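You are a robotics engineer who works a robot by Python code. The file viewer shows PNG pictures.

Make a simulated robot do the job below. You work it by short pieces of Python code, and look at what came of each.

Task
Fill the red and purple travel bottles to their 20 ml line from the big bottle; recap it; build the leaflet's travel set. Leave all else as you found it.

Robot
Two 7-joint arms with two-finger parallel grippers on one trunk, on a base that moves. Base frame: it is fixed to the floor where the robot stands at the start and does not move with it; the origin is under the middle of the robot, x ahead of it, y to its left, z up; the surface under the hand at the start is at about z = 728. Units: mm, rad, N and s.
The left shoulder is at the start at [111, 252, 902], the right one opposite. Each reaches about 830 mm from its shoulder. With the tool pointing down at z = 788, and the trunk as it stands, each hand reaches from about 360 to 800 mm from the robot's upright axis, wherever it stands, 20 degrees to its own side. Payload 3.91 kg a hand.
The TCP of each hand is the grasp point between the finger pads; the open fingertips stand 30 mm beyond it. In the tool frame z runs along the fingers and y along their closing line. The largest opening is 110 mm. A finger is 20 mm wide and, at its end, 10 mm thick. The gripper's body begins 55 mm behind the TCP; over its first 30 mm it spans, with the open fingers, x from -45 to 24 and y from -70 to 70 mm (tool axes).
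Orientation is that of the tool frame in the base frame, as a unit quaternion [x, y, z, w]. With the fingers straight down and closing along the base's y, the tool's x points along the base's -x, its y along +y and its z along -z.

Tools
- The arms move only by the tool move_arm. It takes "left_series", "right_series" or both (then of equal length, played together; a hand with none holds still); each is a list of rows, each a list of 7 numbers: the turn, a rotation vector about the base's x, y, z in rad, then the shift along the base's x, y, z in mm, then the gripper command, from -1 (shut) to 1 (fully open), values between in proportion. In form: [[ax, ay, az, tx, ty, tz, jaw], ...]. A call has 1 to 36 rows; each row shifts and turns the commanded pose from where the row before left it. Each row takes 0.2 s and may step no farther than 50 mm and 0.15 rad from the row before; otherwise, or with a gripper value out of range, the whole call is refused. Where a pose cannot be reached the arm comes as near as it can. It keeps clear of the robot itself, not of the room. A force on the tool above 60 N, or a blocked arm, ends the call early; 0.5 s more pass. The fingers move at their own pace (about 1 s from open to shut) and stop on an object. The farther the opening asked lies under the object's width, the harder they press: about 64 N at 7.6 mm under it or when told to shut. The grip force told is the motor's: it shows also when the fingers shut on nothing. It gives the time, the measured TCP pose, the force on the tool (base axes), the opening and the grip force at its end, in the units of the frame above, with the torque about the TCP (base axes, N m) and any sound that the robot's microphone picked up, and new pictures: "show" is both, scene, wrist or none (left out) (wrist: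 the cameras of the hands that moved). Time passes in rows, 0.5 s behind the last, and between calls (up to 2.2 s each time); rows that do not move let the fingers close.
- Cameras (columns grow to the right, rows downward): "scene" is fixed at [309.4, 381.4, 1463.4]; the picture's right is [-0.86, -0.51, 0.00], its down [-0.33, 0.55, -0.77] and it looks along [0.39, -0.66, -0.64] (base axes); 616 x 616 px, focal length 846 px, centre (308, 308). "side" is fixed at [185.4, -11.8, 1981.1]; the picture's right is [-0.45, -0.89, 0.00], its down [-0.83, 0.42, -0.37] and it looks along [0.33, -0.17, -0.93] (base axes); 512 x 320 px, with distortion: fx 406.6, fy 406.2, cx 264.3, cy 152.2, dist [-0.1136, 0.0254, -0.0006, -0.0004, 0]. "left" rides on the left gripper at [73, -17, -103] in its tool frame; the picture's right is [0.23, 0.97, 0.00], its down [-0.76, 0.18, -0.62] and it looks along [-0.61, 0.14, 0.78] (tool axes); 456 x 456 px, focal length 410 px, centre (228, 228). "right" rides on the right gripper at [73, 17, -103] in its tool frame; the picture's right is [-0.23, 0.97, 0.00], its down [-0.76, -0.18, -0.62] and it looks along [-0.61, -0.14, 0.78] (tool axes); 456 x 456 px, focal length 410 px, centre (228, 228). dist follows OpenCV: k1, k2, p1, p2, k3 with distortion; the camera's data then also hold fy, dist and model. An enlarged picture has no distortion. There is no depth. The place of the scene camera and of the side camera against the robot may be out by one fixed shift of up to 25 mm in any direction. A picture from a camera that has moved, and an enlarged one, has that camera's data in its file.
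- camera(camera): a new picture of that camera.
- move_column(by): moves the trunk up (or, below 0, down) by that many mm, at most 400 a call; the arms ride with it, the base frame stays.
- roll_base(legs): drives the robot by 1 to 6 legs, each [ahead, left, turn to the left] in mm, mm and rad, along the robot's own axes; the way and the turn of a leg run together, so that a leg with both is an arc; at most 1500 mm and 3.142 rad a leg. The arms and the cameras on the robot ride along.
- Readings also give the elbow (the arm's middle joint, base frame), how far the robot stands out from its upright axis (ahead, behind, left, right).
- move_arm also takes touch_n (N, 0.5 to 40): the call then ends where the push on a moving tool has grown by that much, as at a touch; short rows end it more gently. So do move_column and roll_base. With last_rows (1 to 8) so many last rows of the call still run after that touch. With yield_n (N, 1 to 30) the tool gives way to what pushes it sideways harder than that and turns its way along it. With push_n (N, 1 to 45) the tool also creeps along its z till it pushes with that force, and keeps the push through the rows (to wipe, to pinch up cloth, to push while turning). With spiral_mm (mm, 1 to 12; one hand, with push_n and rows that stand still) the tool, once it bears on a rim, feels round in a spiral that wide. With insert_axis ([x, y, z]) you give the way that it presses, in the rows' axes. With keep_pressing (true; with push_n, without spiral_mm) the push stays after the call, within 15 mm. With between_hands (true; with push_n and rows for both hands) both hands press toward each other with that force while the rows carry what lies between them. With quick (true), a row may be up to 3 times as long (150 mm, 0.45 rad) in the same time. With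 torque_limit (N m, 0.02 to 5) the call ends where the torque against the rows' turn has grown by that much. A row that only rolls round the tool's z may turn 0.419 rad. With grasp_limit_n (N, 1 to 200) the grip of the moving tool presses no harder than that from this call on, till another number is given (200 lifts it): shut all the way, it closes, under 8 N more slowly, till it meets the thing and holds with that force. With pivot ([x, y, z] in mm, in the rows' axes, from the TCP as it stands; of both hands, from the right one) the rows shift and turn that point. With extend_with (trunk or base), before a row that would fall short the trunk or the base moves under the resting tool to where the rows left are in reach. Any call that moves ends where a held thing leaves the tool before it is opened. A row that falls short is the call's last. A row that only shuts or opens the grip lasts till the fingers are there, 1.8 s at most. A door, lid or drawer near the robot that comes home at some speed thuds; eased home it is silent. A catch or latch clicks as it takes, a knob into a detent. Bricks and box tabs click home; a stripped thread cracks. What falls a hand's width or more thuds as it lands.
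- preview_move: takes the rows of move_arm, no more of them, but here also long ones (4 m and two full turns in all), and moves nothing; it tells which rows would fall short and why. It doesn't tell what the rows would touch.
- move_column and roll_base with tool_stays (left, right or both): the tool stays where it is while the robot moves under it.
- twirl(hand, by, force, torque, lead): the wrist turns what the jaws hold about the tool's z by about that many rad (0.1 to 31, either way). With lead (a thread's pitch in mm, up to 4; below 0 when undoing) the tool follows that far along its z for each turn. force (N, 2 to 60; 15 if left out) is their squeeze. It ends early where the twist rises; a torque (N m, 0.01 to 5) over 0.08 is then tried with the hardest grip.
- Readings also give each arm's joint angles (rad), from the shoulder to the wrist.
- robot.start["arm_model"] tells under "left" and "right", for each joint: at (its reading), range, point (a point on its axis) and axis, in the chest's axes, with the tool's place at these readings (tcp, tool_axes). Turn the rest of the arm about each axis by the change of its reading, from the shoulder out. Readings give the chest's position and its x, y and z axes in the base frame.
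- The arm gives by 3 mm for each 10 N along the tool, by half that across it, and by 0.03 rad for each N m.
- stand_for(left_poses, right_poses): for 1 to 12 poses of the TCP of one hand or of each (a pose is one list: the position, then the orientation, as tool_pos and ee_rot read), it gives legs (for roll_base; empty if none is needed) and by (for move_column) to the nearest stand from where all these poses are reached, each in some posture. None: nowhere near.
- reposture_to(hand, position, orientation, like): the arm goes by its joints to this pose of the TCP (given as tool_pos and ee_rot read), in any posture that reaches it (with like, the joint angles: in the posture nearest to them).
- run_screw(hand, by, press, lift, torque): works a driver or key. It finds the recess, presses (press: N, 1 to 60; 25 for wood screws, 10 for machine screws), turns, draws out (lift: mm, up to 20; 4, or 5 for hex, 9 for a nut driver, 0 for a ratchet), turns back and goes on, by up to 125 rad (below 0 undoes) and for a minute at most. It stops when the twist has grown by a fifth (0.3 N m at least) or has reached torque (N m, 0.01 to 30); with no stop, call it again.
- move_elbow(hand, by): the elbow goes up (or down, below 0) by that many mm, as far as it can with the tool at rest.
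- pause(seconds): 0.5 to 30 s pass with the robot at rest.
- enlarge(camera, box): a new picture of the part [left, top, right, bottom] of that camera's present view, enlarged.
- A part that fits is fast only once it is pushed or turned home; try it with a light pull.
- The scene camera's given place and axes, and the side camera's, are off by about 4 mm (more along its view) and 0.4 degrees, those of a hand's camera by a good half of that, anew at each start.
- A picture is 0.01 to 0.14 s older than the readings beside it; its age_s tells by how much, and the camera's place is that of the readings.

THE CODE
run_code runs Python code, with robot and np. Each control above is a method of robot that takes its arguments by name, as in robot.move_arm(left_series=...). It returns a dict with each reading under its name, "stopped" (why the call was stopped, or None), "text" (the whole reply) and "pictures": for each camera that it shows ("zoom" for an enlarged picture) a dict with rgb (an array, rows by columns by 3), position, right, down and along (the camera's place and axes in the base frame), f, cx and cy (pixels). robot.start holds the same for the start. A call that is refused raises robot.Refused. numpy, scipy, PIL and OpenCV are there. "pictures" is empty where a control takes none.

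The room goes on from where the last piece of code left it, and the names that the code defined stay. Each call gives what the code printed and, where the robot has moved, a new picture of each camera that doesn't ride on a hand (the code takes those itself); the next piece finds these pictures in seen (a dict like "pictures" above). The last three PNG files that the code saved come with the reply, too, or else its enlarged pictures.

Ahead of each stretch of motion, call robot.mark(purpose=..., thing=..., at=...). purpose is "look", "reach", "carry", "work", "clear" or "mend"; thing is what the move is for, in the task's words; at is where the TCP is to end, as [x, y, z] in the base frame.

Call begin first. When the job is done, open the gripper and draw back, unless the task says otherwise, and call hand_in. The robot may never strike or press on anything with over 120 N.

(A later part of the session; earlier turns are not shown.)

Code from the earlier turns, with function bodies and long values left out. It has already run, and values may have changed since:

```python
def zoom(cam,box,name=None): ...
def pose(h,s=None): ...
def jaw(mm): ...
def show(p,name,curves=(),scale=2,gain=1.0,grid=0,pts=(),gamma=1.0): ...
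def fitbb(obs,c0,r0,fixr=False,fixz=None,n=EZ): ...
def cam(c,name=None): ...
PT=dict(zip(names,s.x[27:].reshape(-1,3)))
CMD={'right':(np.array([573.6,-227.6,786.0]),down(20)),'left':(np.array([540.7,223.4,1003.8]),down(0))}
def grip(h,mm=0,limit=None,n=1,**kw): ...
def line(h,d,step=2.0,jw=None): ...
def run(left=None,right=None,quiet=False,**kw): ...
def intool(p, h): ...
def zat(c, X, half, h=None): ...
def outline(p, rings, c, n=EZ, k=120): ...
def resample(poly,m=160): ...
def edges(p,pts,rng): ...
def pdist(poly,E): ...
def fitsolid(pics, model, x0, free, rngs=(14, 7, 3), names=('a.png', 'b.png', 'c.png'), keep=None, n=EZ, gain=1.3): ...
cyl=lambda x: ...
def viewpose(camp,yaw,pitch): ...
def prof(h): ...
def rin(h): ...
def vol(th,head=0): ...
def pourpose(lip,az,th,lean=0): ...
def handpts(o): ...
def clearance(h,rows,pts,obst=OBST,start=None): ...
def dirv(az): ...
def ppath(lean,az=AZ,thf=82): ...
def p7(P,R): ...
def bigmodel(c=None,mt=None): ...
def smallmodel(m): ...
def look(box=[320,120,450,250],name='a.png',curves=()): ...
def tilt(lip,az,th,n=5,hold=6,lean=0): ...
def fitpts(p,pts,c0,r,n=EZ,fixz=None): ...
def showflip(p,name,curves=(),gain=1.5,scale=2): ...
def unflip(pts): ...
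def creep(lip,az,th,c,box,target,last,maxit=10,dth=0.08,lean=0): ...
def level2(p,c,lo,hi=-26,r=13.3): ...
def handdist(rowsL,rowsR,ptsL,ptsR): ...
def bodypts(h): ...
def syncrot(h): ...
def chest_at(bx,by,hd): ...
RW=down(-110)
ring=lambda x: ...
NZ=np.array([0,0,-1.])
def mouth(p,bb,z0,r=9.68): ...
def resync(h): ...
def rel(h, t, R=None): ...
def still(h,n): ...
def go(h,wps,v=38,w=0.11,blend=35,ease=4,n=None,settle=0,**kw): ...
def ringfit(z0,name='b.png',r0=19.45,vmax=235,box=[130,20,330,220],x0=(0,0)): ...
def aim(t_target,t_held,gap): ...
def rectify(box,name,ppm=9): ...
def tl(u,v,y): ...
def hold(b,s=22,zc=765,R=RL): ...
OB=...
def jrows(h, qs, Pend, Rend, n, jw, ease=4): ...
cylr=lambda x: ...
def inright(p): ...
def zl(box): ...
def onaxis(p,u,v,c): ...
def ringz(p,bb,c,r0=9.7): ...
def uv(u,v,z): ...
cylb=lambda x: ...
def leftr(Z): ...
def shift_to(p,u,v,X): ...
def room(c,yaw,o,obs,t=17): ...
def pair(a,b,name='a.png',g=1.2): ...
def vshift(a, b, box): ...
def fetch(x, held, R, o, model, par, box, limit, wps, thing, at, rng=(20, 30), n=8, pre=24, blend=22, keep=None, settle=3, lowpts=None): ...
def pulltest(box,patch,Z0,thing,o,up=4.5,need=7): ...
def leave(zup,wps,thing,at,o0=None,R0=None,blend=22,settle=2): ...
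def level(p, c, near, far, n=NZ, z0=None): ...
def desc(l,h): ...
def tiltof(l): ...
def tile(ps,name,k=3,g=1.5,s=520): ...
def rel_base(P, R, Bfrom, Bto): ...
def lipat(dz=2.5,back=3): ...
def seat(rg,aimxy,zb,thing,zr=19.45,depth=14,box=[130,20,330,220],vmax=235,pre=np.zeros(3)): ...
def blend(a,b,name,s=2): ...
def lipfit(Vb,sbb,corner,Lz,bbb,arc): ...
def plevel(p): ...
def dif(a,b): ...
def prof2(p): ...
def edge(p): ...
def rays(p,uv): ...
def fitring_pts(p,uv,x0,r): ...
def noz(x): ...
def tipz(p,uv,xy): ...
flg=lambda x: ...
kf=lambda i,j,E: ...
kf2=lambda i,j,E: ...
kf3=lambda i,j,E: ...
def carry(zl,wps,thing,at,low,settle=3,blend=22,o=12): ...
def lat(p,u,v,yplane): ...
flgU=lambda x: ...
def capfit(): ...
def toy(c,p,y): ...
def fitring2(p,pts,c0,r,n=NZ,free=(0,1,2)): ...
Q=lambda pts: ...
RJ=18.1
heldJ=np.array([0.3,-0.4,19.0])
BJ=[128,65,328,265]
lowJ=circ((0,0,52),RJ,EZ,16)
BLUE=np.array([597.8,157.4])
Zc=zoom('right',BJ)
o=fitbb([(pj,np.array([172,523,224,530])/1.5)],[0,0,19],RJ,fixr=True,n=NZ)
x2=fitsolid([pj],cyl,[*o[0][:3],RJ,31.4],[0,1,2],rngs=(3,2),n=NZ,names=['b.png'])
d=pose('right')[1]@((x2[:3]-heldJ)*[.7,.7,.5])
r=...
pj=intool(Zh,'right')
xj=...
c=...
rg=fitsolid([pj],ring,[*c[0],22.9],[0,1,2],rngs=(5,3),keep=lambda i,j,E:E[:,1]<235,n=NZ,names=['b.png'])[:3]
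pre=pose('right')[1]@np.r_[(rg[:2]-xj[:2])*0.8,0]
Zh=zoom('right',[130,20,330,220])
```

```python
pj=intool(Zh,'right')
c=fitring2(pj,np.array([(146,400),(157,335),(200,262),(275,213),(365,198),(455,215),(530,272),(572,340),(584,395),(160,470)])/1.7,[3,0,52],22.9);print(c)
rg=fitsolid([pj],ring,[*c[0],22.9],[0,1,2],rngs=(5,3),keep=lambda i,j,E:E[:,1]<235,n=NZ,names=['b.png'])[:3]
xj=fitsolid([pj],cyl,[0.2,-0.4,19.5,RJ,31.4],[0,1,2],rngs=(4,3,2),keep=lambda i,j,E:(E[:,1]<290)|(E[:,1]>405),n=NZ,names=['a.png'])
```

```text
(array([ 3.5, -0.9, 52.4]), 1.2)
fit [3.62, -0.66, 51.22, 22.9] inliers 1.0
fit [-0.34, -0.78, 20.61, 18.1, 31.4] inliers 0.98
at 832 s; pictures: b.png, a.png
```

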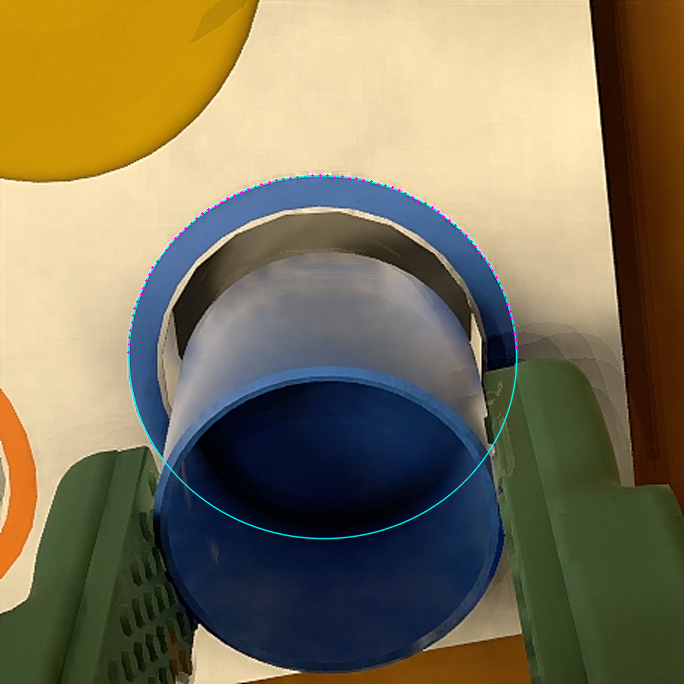

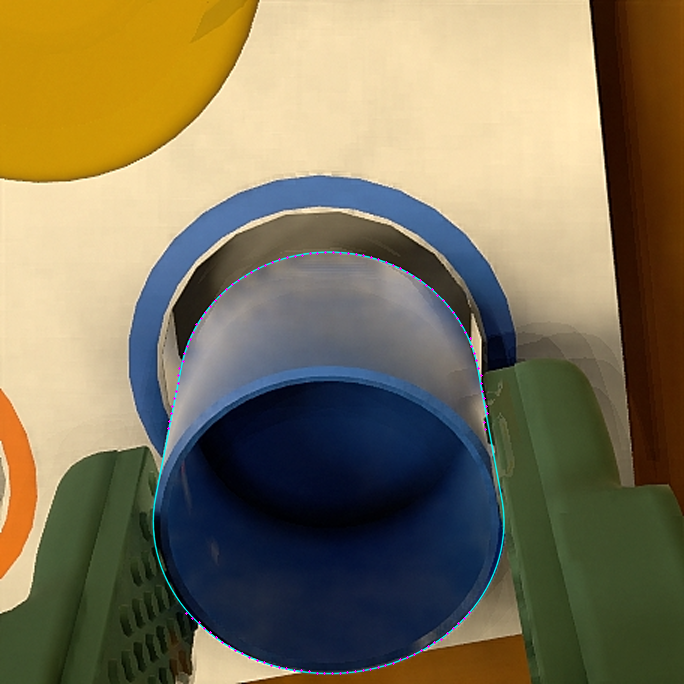

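```python
robot.mark(purpose='mend',thing='blue jar',at=[597.9,159.1,785])
d=pose('right')[1]@np.array([3.2,0.05,0])
r=run(right=[[0,0,0,float(d[0]*.4),float(d[1]*.4),1.0,-1],[0,0,0,float(d[0]*.6),float(d[1]*.6),0,-1]]+still('right',1))
def ringc(p,col,z0,r0=22.9,vmax=235):
    # the ring's outer edge from its colour, then a fine fit
    im=p['rgb'].astype(float);R_,G_,B_=im[...,0],im[...,1],im[...,2]
    m=(B_>R_+35) if col=='blue' else ((R_>B_+95)&(R_>G_+55))
    pts=[]
    for u in range(150,300,10):
        v=np.where(m[60:260,u])[0]
        if len(v): pts.append((u+.5,60+v[0]))
    for v in (190,205,220,235):
        u=np.where(m[v,60:228])[0]
        if len(u): pts.append((60+u[0],v+.5))
        u=np.where(m[v,228:400])[0]
        if len(u) and v<225: pts.append((229+u[-1],v+.5))
    c=fitring2(p,pts,[0,0,z0],r0);print('coarse',c)
    return fitsolid([p],ring,[*c[0],r0],[0,1,2],rngs=(4,3),keep=lambda i,j,E:E[:,1]<vmax,n=NZ,names=['b.png'])[:3]
Zh=zoom('right',[130,20,330,220]);rg=ringc(intool(Zh,'right'),'blue',52)
pair(Zh,zoom('left',[250,10,390,150]),'a.png',1.2)
```

```text
t=832.5 right pos [597.6 158.9 800.7] cmd [597.8 159.  800. ] rot err deg [-0.12, -0.23, 0.21] F [0.5, 0.4, -1.1] T [0.06, -0.01, -0.01] open 34.8 grip 31.2 q [2.13, 0.57, -1.42, 1.69, -1.64, 1.69, 0.03]
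coarse (array([-2. , -0.7, 55. ]), 0.9)
fit [-1.16, -0.51, 52.98, 22.9] inliers 1.0
at 833 s; pictures: scene, side, b.png, a.png
```

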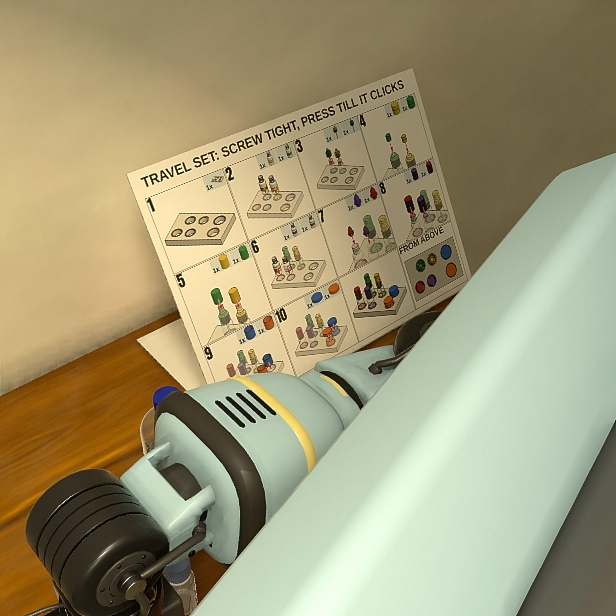

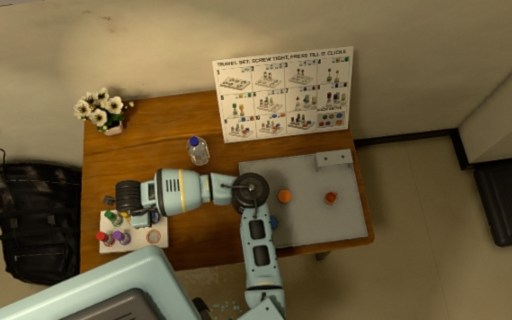

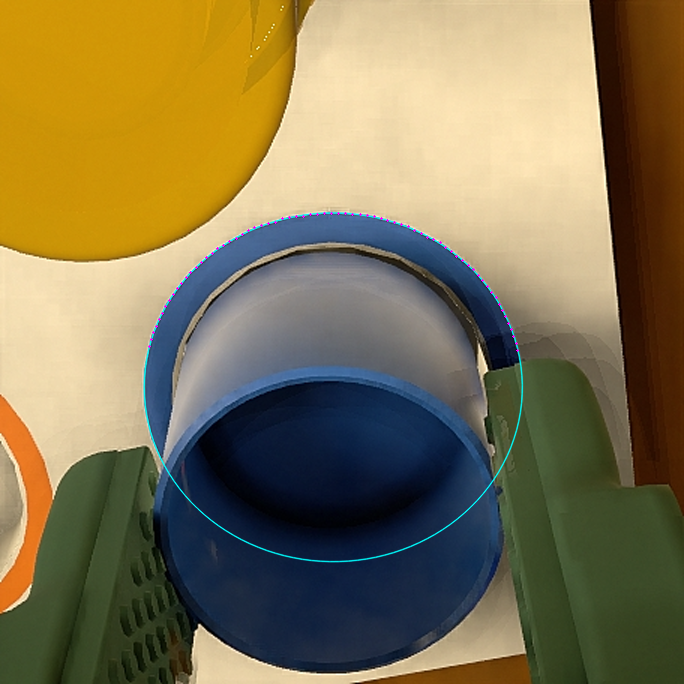

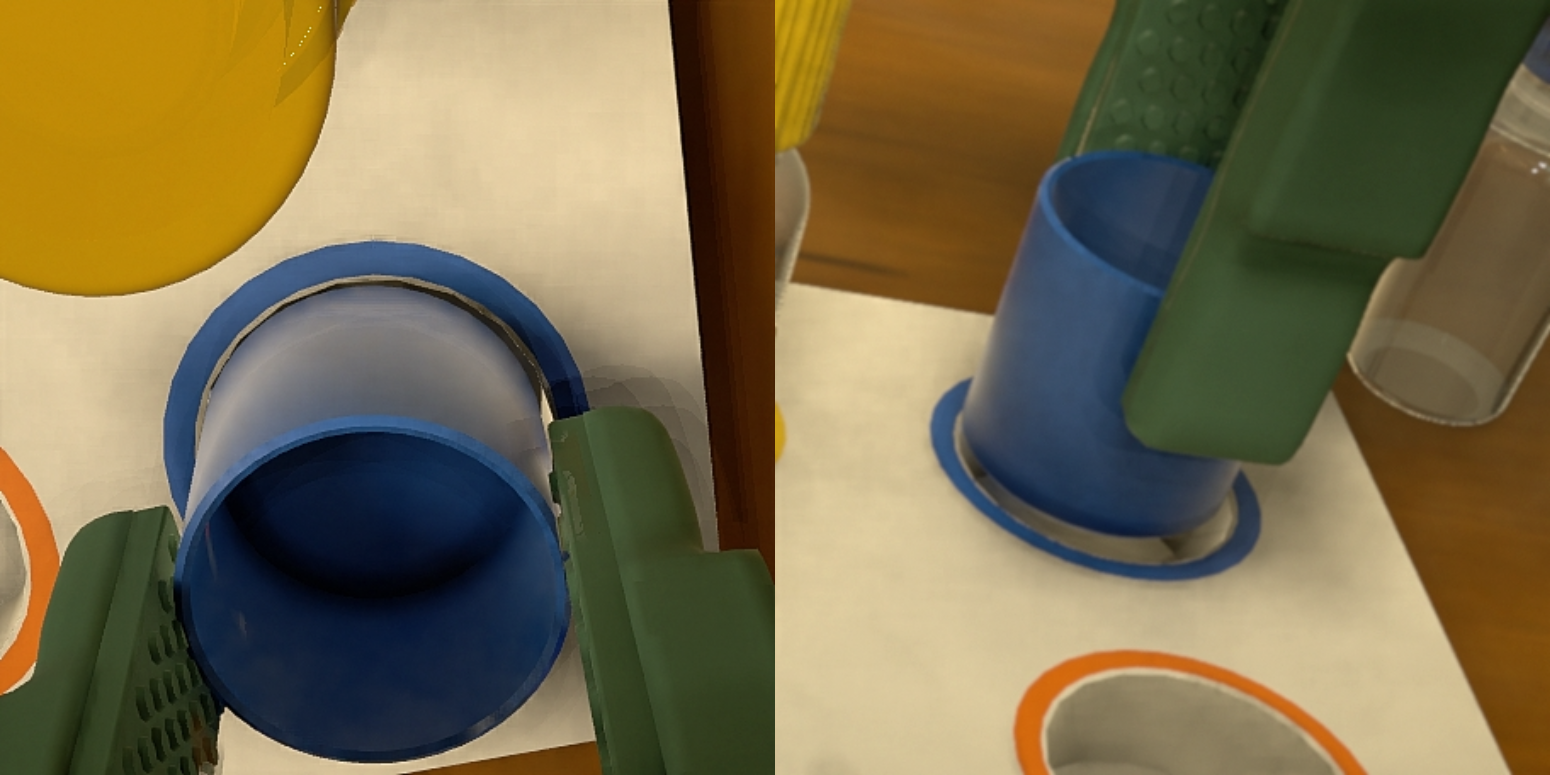

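```python
robot.mark(purpose='carry',thing='blue jar',at=[597.7,158.7,785])
d=pose('right')[1]@np.array([-0.35,0.1,0])
r=run(right=[[0,0,0,float(d[0]),float(d[1]),-1.2,-1]]+line('right',[0,0,-20],1.9),touch_n=4)
Zh=zoom('right',[130,20,330,220]);pair(Zh,zoom('left',[250,10,390,150]),'a.png',1.2)
```

```text
! stopped in row 6 (right hand): the force on the tool changed by as much as was asked; the commanded pose now lies on the row's line, as far along as the tool got
t=834.2 right pos [595.8 158.4 794.2] cmd [597.8 158.7 794.1] rot err deg [-0.12, -0.23, 0.21] F [0.4, 0.0, 1.4] T [0.0, 0.0, -0.02] open 34.8 grip 31.5 q [2.12, 0.57, -1.42, 1.69, -1.64, 1.68, 0.03]
at 834 s; pictures: scene, side, a.png
```

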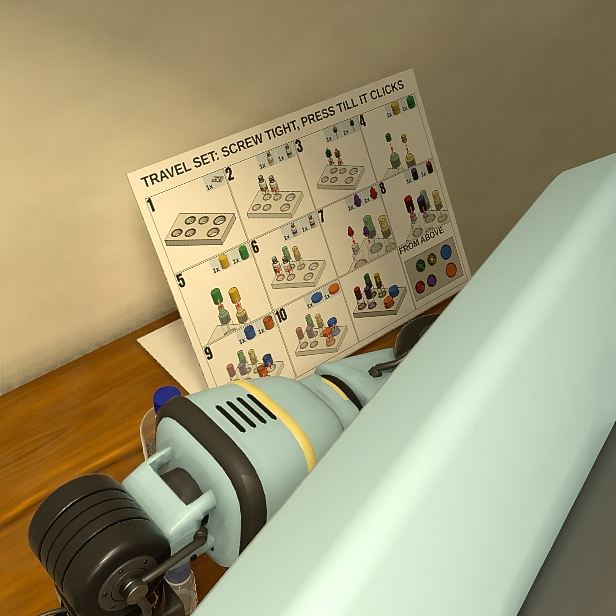

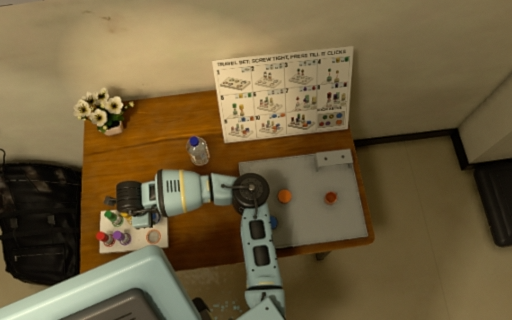

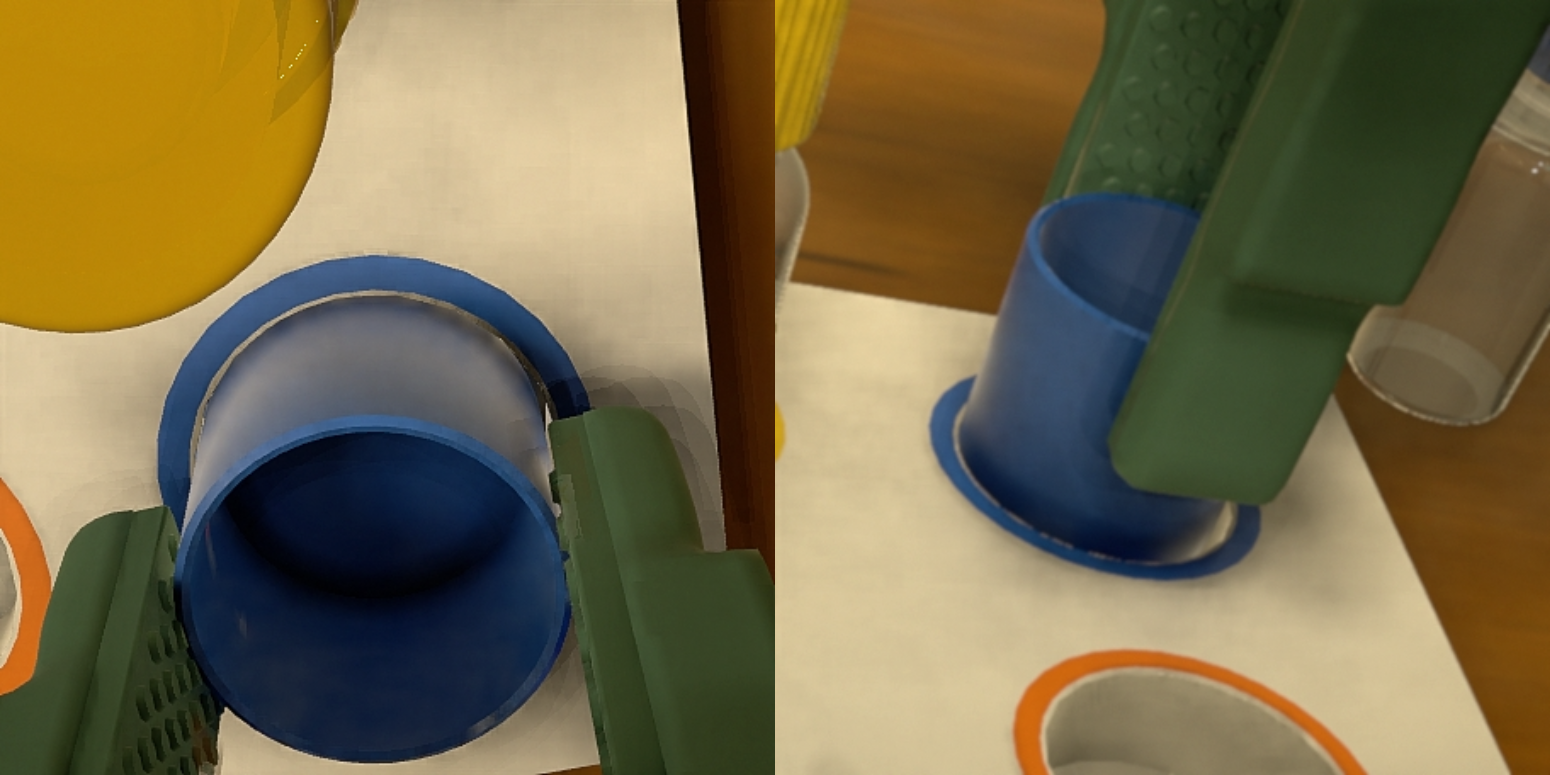

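```python
pj=intool(Zh,'right');rg=ringc(pj,'blue',47,vmax=240)
xj=fitsolid([pj],cyl,[0.2,-0.4,19.5,RJ,31.4],[0,1,2],rngs=(4,3,2),keep=lambda i,j,E:((E[:,1]<290)&(E[:,1]>255))|(E[:,1]>405),n=NZ,names=['a.png'])
o=fitbb([(pj,np.array([175,569,415,762])/1.7)],[0,0,19],RJ,fixr=True,n=NZ);print('rim',o)
Zl=zoom('left',[272,66,348,142]);show(Zl,'a.png',scale=2,gain=1.3,grid=50)
Zq=zoom('right',[160,80,280,200]);show(Zq,'c.png',scale=2,gain=1.2)
```

```text
coarse (array([-1.1, -0.5, 48.4]), 0.6)
fit [-0.65, -0.41, 47.56, 22.9] inliers 1.0
fit [0.85, -0.42, 19.02, 18.1, 31.4] inliers 0.98
rim ([-0.12, -0.77, 21.47, 18.1], [-0.15, 0.15, 0.16, -0.18, -0.0])
at 834 s; pictures: b.png, a.png, c.png
```

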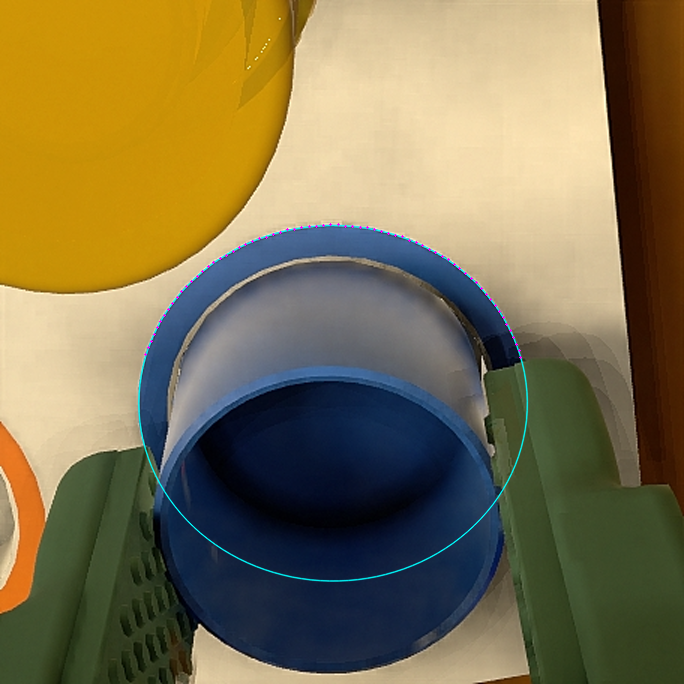

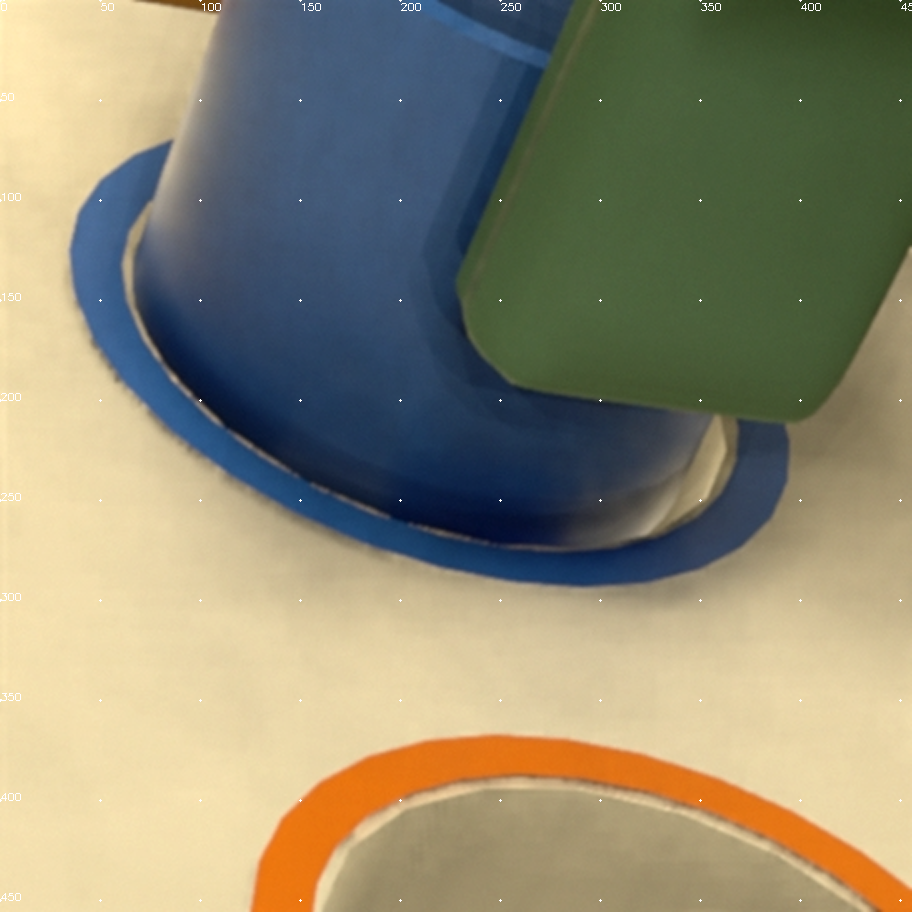

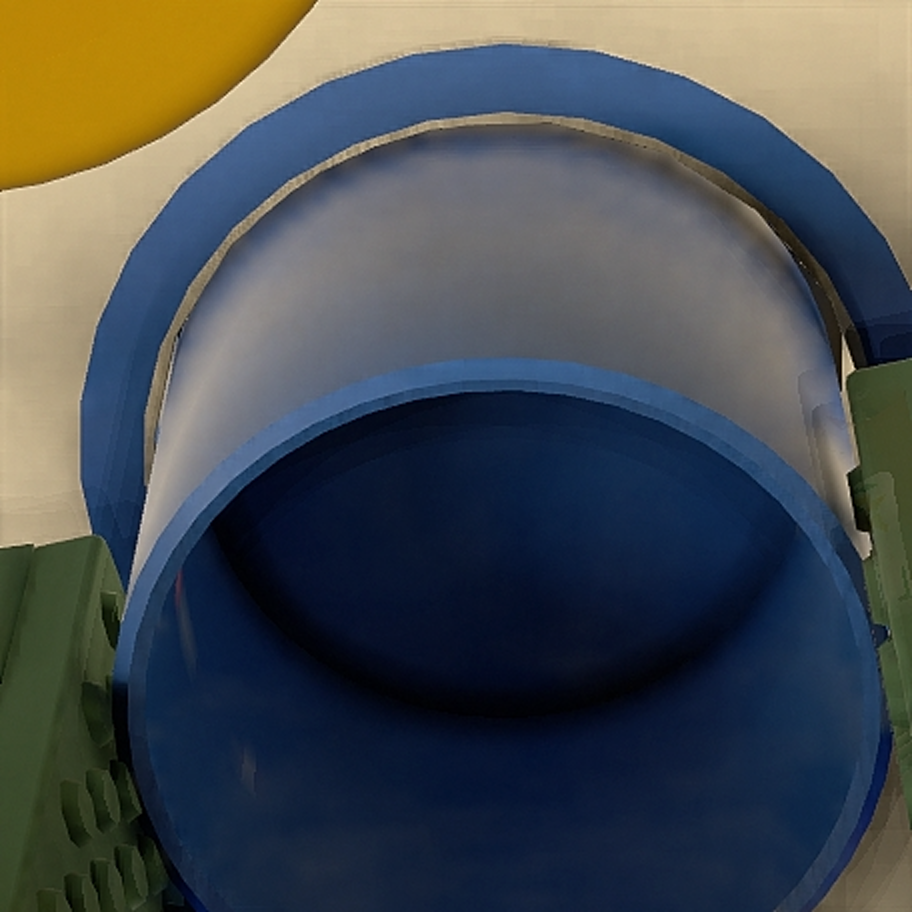

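```python
d=pose('right')[1]@np.array([-0.6,0.5,0])
r=run(right=[[0,0,0,float(d[0]),float(d[1]),0.3,-1]]+line('right',[0,0,-16],1.8),touch_n=6)
Zh=zoom('right',[130,20,330,220]);pair(Zh,zoom('left',[250,10,390,150]),'a.png',1.2)
```

```text
! stopped in row 9 (right hand): the force on the tool changed by as much as was asked; the commanded pose now lies on the row's line, as far along as the tool got
t=836.6 right pos [596.6 158.8 785. ] cmd [598.  157.9 785. ] rot err deg [-0.12, -0.23, 0.21] F [-0.1, -0.1, -0.2] T [-0.03, 0.04, 0.0] open 34.8 grip 30.0 q [2.1, 0.57, -1.43, 1.69, -1.66, 1.66, 0.02]
at 837 s; pictures: scene, side, a.png
```

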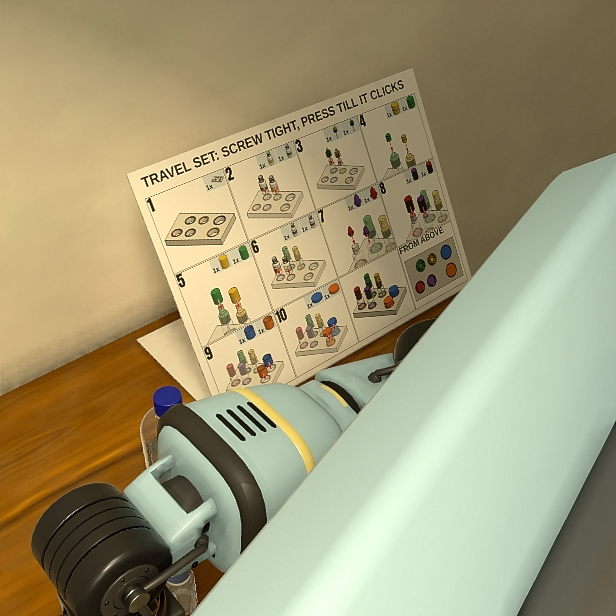

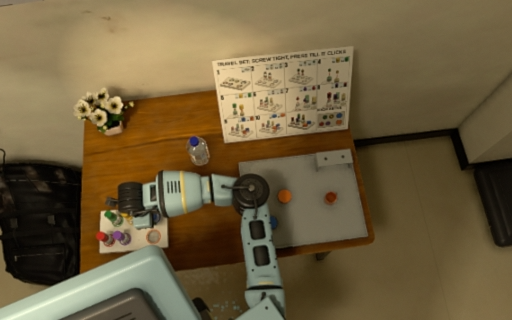

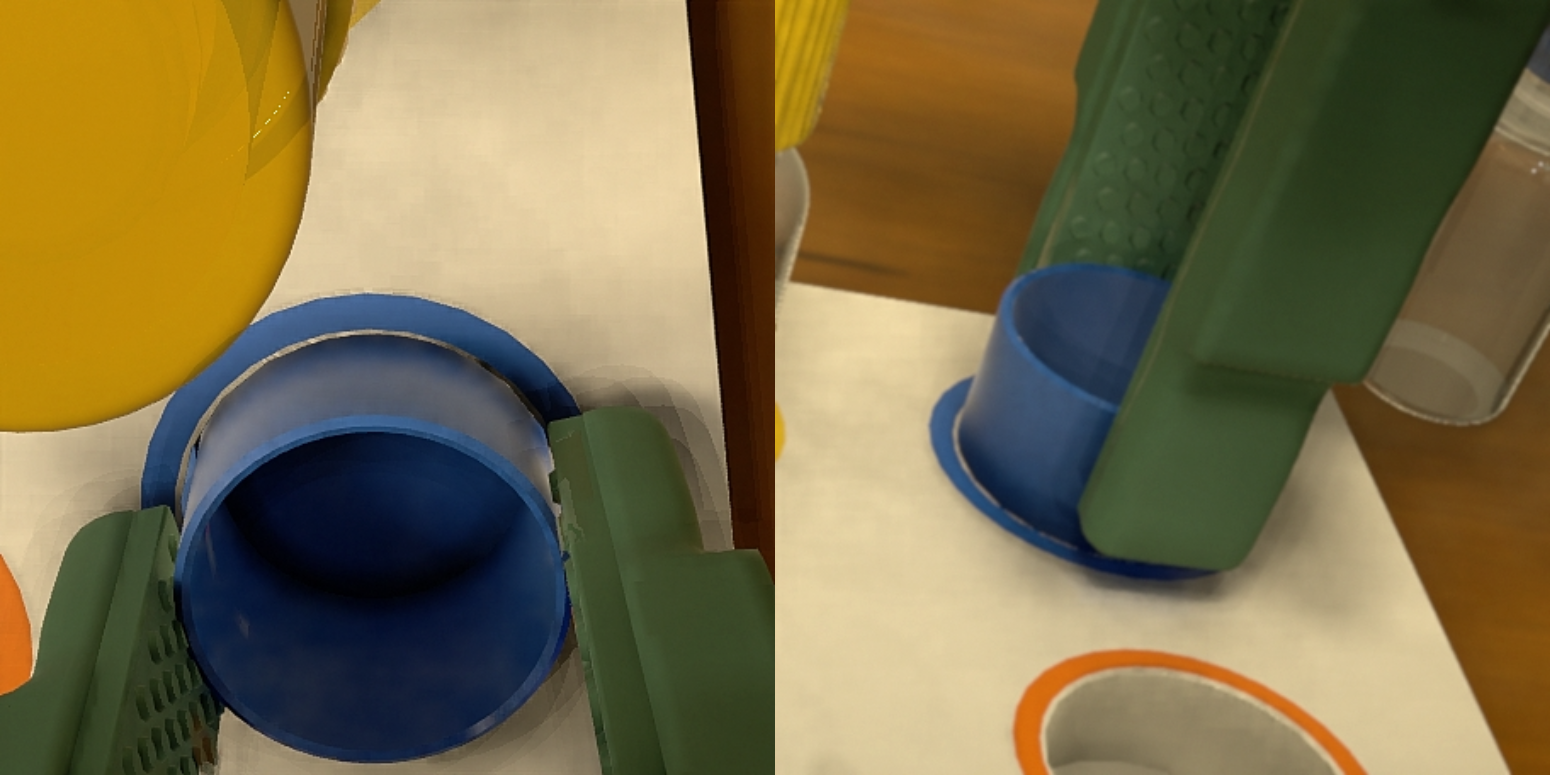

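```python
BLUEC=CMD['right'][0].copy()
robot.mark(purpose='clear',thing='blue jar',at=[598,158,830])
grip('right',46,quiet=True)
OB['bj']=(np.array([597.,158.,764.]),18.2)
hv=np.r_[PT['ojar'][:2],813]
ok=leave(822,[([556,60,850],RW,48),([470,-160,848],RW,50),(hv+[4,12,18],RW,50),(hv,RW,50)],'orange jar',np.r_[hv[:2],785],blend=22)
Zc=zoom('right',[138,60,318,240]);pair(Zc,cam('left'),'a.png',1.2)
```

```text
{'g': (76.4, 0), 'y': (28.6, 0), 'b1': (26.0, 7), 'b2': (33.2, 4), 'big': (114.5, 5), 'bigcap': (115.0, 5), 'r': (102.9, 0), 'p': (56.1, 0), 'ojar': (21.5, 18), 'rack0': (55.3, 20), 'rack1': (55.4, 20), 'rack2': (56.4, 18), 'rack3': (62.8, 18), 'rack4': (73.5, 20), 'rack5': (87.0, 18), 'bj': (7.7, 0)} zmin 760.1
  ! right_mean force: [0.4, -0.58, -0.37]
t=841.4 right pos [ 402.8 -362.7  812.4] cmd [ 404.  -362.6  813. ] rot err deg [-0.23, 0.12, 0.21] F [0.1, -0.1, 0.3] T [-0.02, 0.0, 0.03] open 50.3 grip 0.1 q [2.09, 1.99, -1.42, 1.86, -1.52, 1.59, -1.21]
at 841 s; pictures: scene, side, a.png
```

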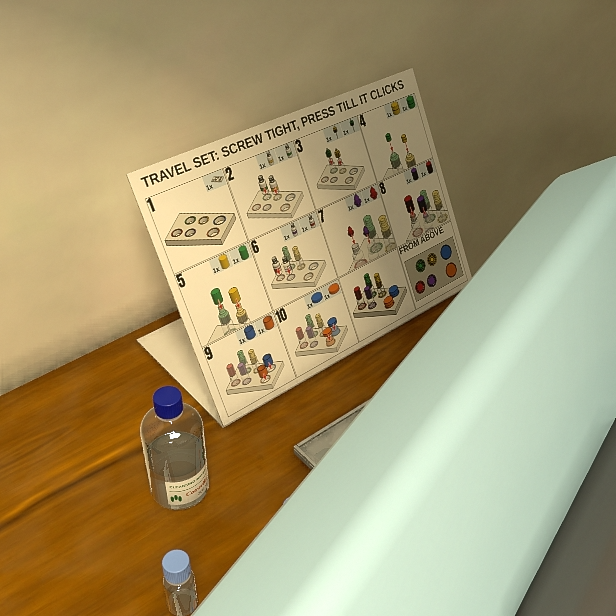

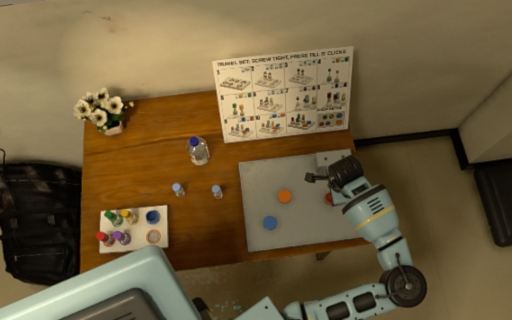

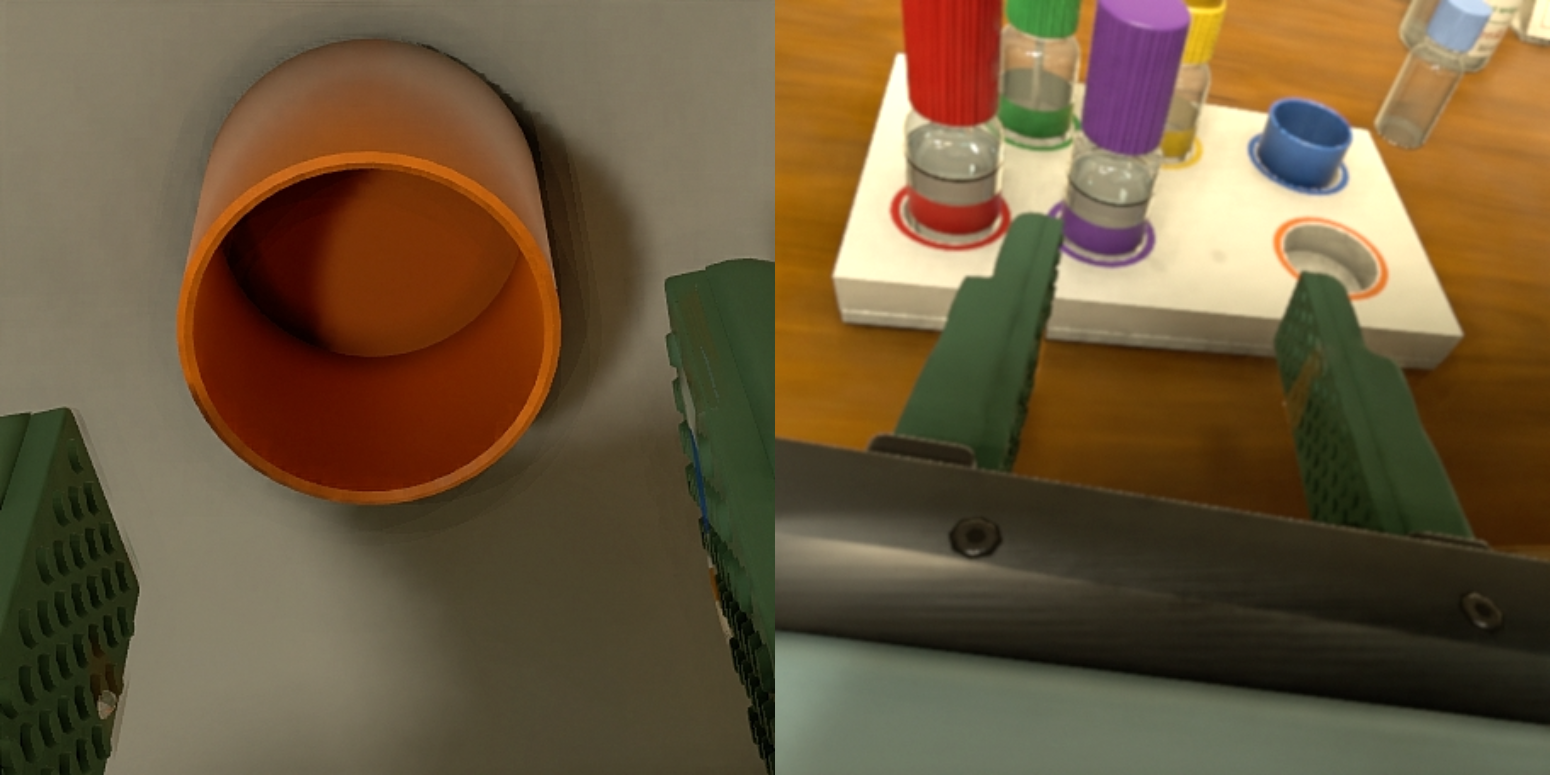

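```python
from scipy import ndimage as ndi
def colmask(p,col):
    im=p['rgb'].astype(float);R_,G_,B_=im[...,0],im[...,1],im[...,2]
    m=(B_>R_+15) if col=='blue' else ((R_>1.55*G_)&(R_>3*B_)&(R_>35))
    m=ndi.binary_opening(m,iterations=2);lab,n_=ndi.label(m);k=np.argmax(ndi.sum(m,lab,range(1,n_+1)))+1
    return ndi.binary_fill_holes(lab==k)
def jarfit(Z,col,z0,model=cyl,par=(18.1,31.4),name='b.png'):
    p=intool(Z,'right');m=colmask(p,col);vs,us=np.where(m);vb=vs.max();vm=int(np.median(vs[us==us.min()]))
    pts=[(np.where(m[v])[0][0],v+.5) for v in range(vm,vb-10,12)]+[(np.where(m[v])[0][-1]+1,v+.5) for v in range(vm,vb-10,12)]+[(float(np.median(us[vs==vb]))+.5,vb+1)]
    c=fitring2(p,pts,[0,0,z0],par[0]);print('coarse',c)
    return fitsolid([p],model,[*c[0],*par],[0,1,2],rngs=(4,3,2),n=NZ,names=[name])
x=jarfit(Zc,'orange',47,name='c.png')
assert np.linalg.norm(x[:3]-[0,0,47])<4
tg=aim(x[:3],heldJ,0)
r=go('right',[(tg+[0,0,22],RW,50),(tg,RW,50)],n=8,ease=3,blend=6,settle=1)
x2=jarfit(zoom('right',BJ),'orange',19)
assert np.linalg.norm(x2[:3]-heldJ)<3
d=pose('right')[1]@((x2[:3]-heldJ)*[.7,.7,.5])
r=run(right=[[0,0,0]+[float(v) for v in d]+[jaw(46)],[0]*6+[-1]],grasp_limit_n=30)
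assert 32<r['right_opening']<38
OB.pop('ojar',None);OC=BLUEC[:2]+(np.array([540.4,178.9])-[596.8,157.7])
r=carry(830,[([455,-140,845],RW,None),([515,100,848],RW,None),([*OC,840],RW,None),([*OC,812],RW,None)],'orange jar',[*OC,785],lowJ,o=36)
Zh=zoom('right',[130,20,330,220]);pair(Zh,cam('left'),'a.png',1.2)
```

```text
coarse (array([ 1. , -1.4, 48.2]), 0.8)
fit [0.51, -1.69, 48.46, 18.1, 31.4] inliers 0.95
t=843.3 right pos [ 402.1 -363.4  783.8] cmd [ 402.8 -362.   783.5] rot err deg [-0.29, 0.22, 0.21] F [-1.0, 0.2, -0.7] T [0.02, -0.01, 0.01] open 50.3 grip 0.1 q [2.06, 1.99, -1.49, 1.87, -1.53, 1.5, -1.21]
coarse (array([ 1.5, -1. , 18.6]), 0.8)
fit [0.79, -1.14, 18.87, 18.1, 31.4] inliers 0.96
t=844.8 right pos [ 402.9 -362.5  783.4] cmd [ 402.4 -361.6  783.6] rot err deg [-0.29, 0.22, 0.21] F [-0.3, -0.1, -0.5] T [-0.03, -0.01, 0.0] open 35.2 grip 31.6 q [2.06, 1.99, -1.49, 1.87, -1.53, 1.5, -1.2]
{'g': (82.1, 20), 'y': (42.4, 20), 'b1': (58.7, 11), 'b2': (89.6, 14), 'big': (148.8, 12), 'bigcap': (153.2, 12), 'r': (106.1, 19), 'p': (57.1, 23), 'rack0': (61.0, 0), 'rack1': (61.1, 0), 'rack2': (61.3, 0), 'rack3': (63.5, 0), 'rack4': (70.1, 0), 'rack5': (80.6, 0), 'bj': (23.0, 23)} zmin 735.6
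  ! right_mean force: [-0.37, 0.07, -0.04]
t=849.7 right pos [540.4 178.6 812.1] cmd [541.6 179.1 812. ] rot err deg [-0.25, -0.04, 0.05] F [-0.5, 0.2, -0.8] T [0.03, 0.0, -0.03] open 34.8 grip 31.9 q [2.13, 0.56, -1.39, 1.88, -1.6, 1.72, 0.22]
at 850 s; pictures: scene, side, c.png, b.png, a.png
```

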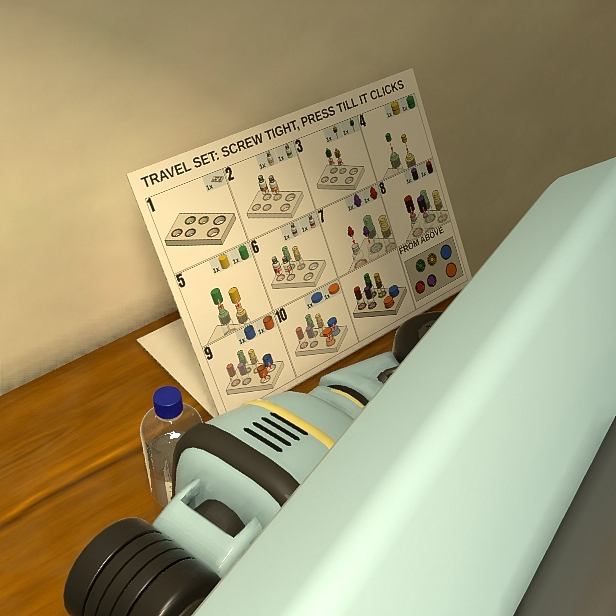

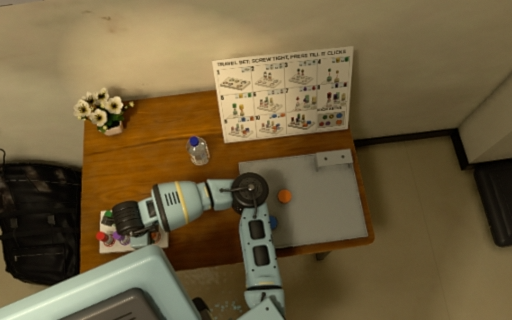

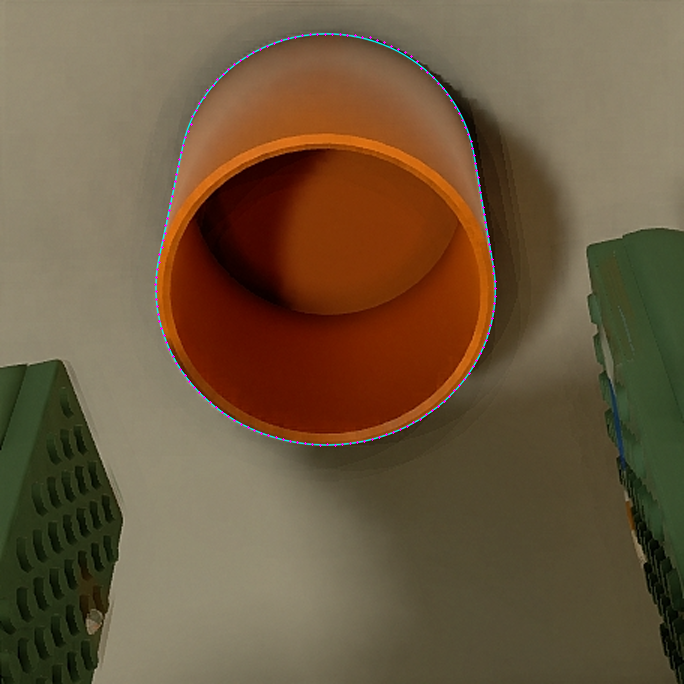

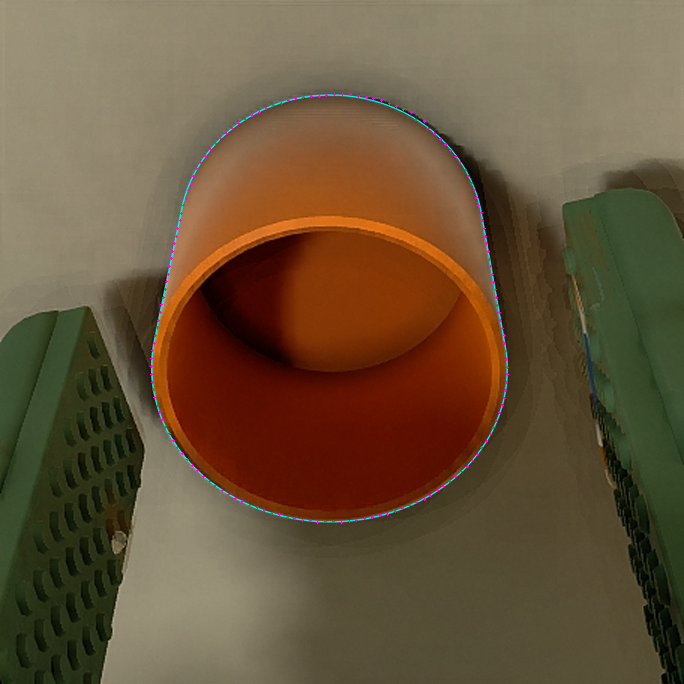

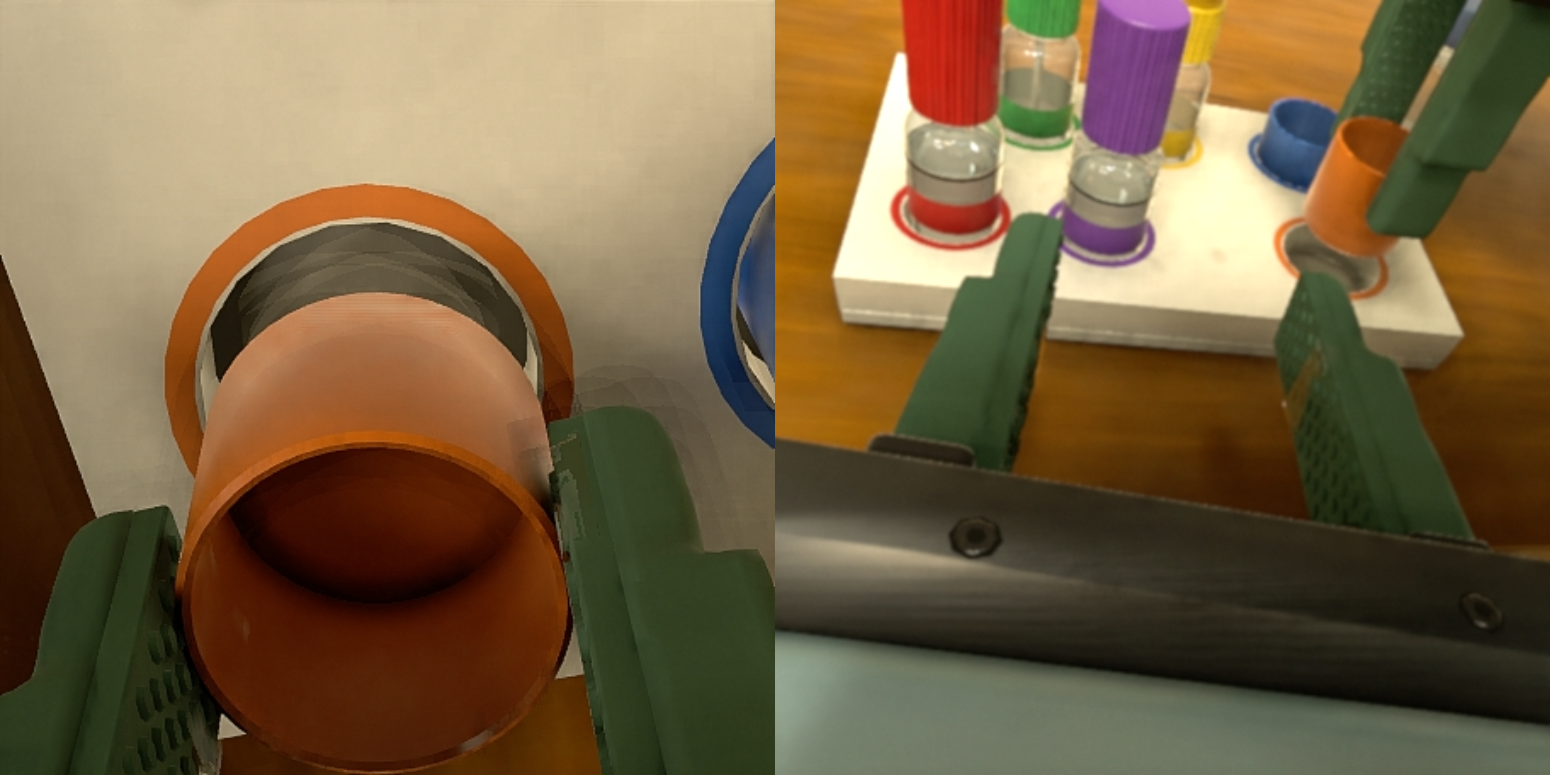

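```python
pj=intool(Zh,'right')
xj=fitsolid([pj],cyl,[0,-0.5,18.7,RJ,31.4],[0,1,2],rngs=(4,3,2),keep=lambda i,j,E:(E[:,1]<290)|(E[:,1]>405),n=NZ,names=['a.png'])
c=fitring2(pj,np.array([(164,385),(174,320),(215,250),(285,199),(367,183),(455,202),(527,258),(565,328),(573,375),(178,445)])/1.7,[0,0,65],22.9);print(c)
rg=fitsolid([pj],ring,[*c[0],22.9],[0,1,2],rngs=(5,3),keep=lambda i,j,E:E[:,1]<235,n=NZ,names=['b.png'])[:3]
e=rg[:2]-xj[:2];zb=xj[2]+31.4;print(e,rg[2]-zb)
assert np.linalg.norm(e)<4
tg=aim(np.r_[e*0.8+[0.5,0],0],[0,0,0],-(rg[2]-zb-2.5))
r=go('right',[(tg,RW,None)],n=5,ease=2,settle=2)
Zh=zoom('right',[130,20,330,220]);rg=ringc(intool(Zh,'right'),'orange',53)
pair(Zh,zoom('left',[270,60,410,200]),'c.png',1.2)
```

```text
fit [-0.65, -0.63, 19.68, 18.1, 31.4] inliers 0.95
(array([ 0.8, -1.2, 65.3]), 0.7)
fit [0.85, -1.02, 64.65, 22.9] inliers 1.0
[ 1.5 -0.4] 13.56544952212846
  ! right_mean force: [-0.15, -0.42, -0.15]
t=851.2 right pos [540.7 180.5 801.9] cmd [541.9 180.8 800.9] rot err deg [-0.25, -0.04, 0.05] F [-0.4, -0.5, 0.6] T [0.0, 0.01, 0.0] open 34.8 grip 31.4 q [2.12, 0.56, -1.4, 1.88, -1.62, 1.71, 0.22]
coarse (array([-1.3, -0.7, 56.1]), 0.7)
fit [-0.48, -0.44, 53.58, 22.9] inliers 1.0
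at 851 s; pictures: scene, side, a.png, b.png, c.png
```

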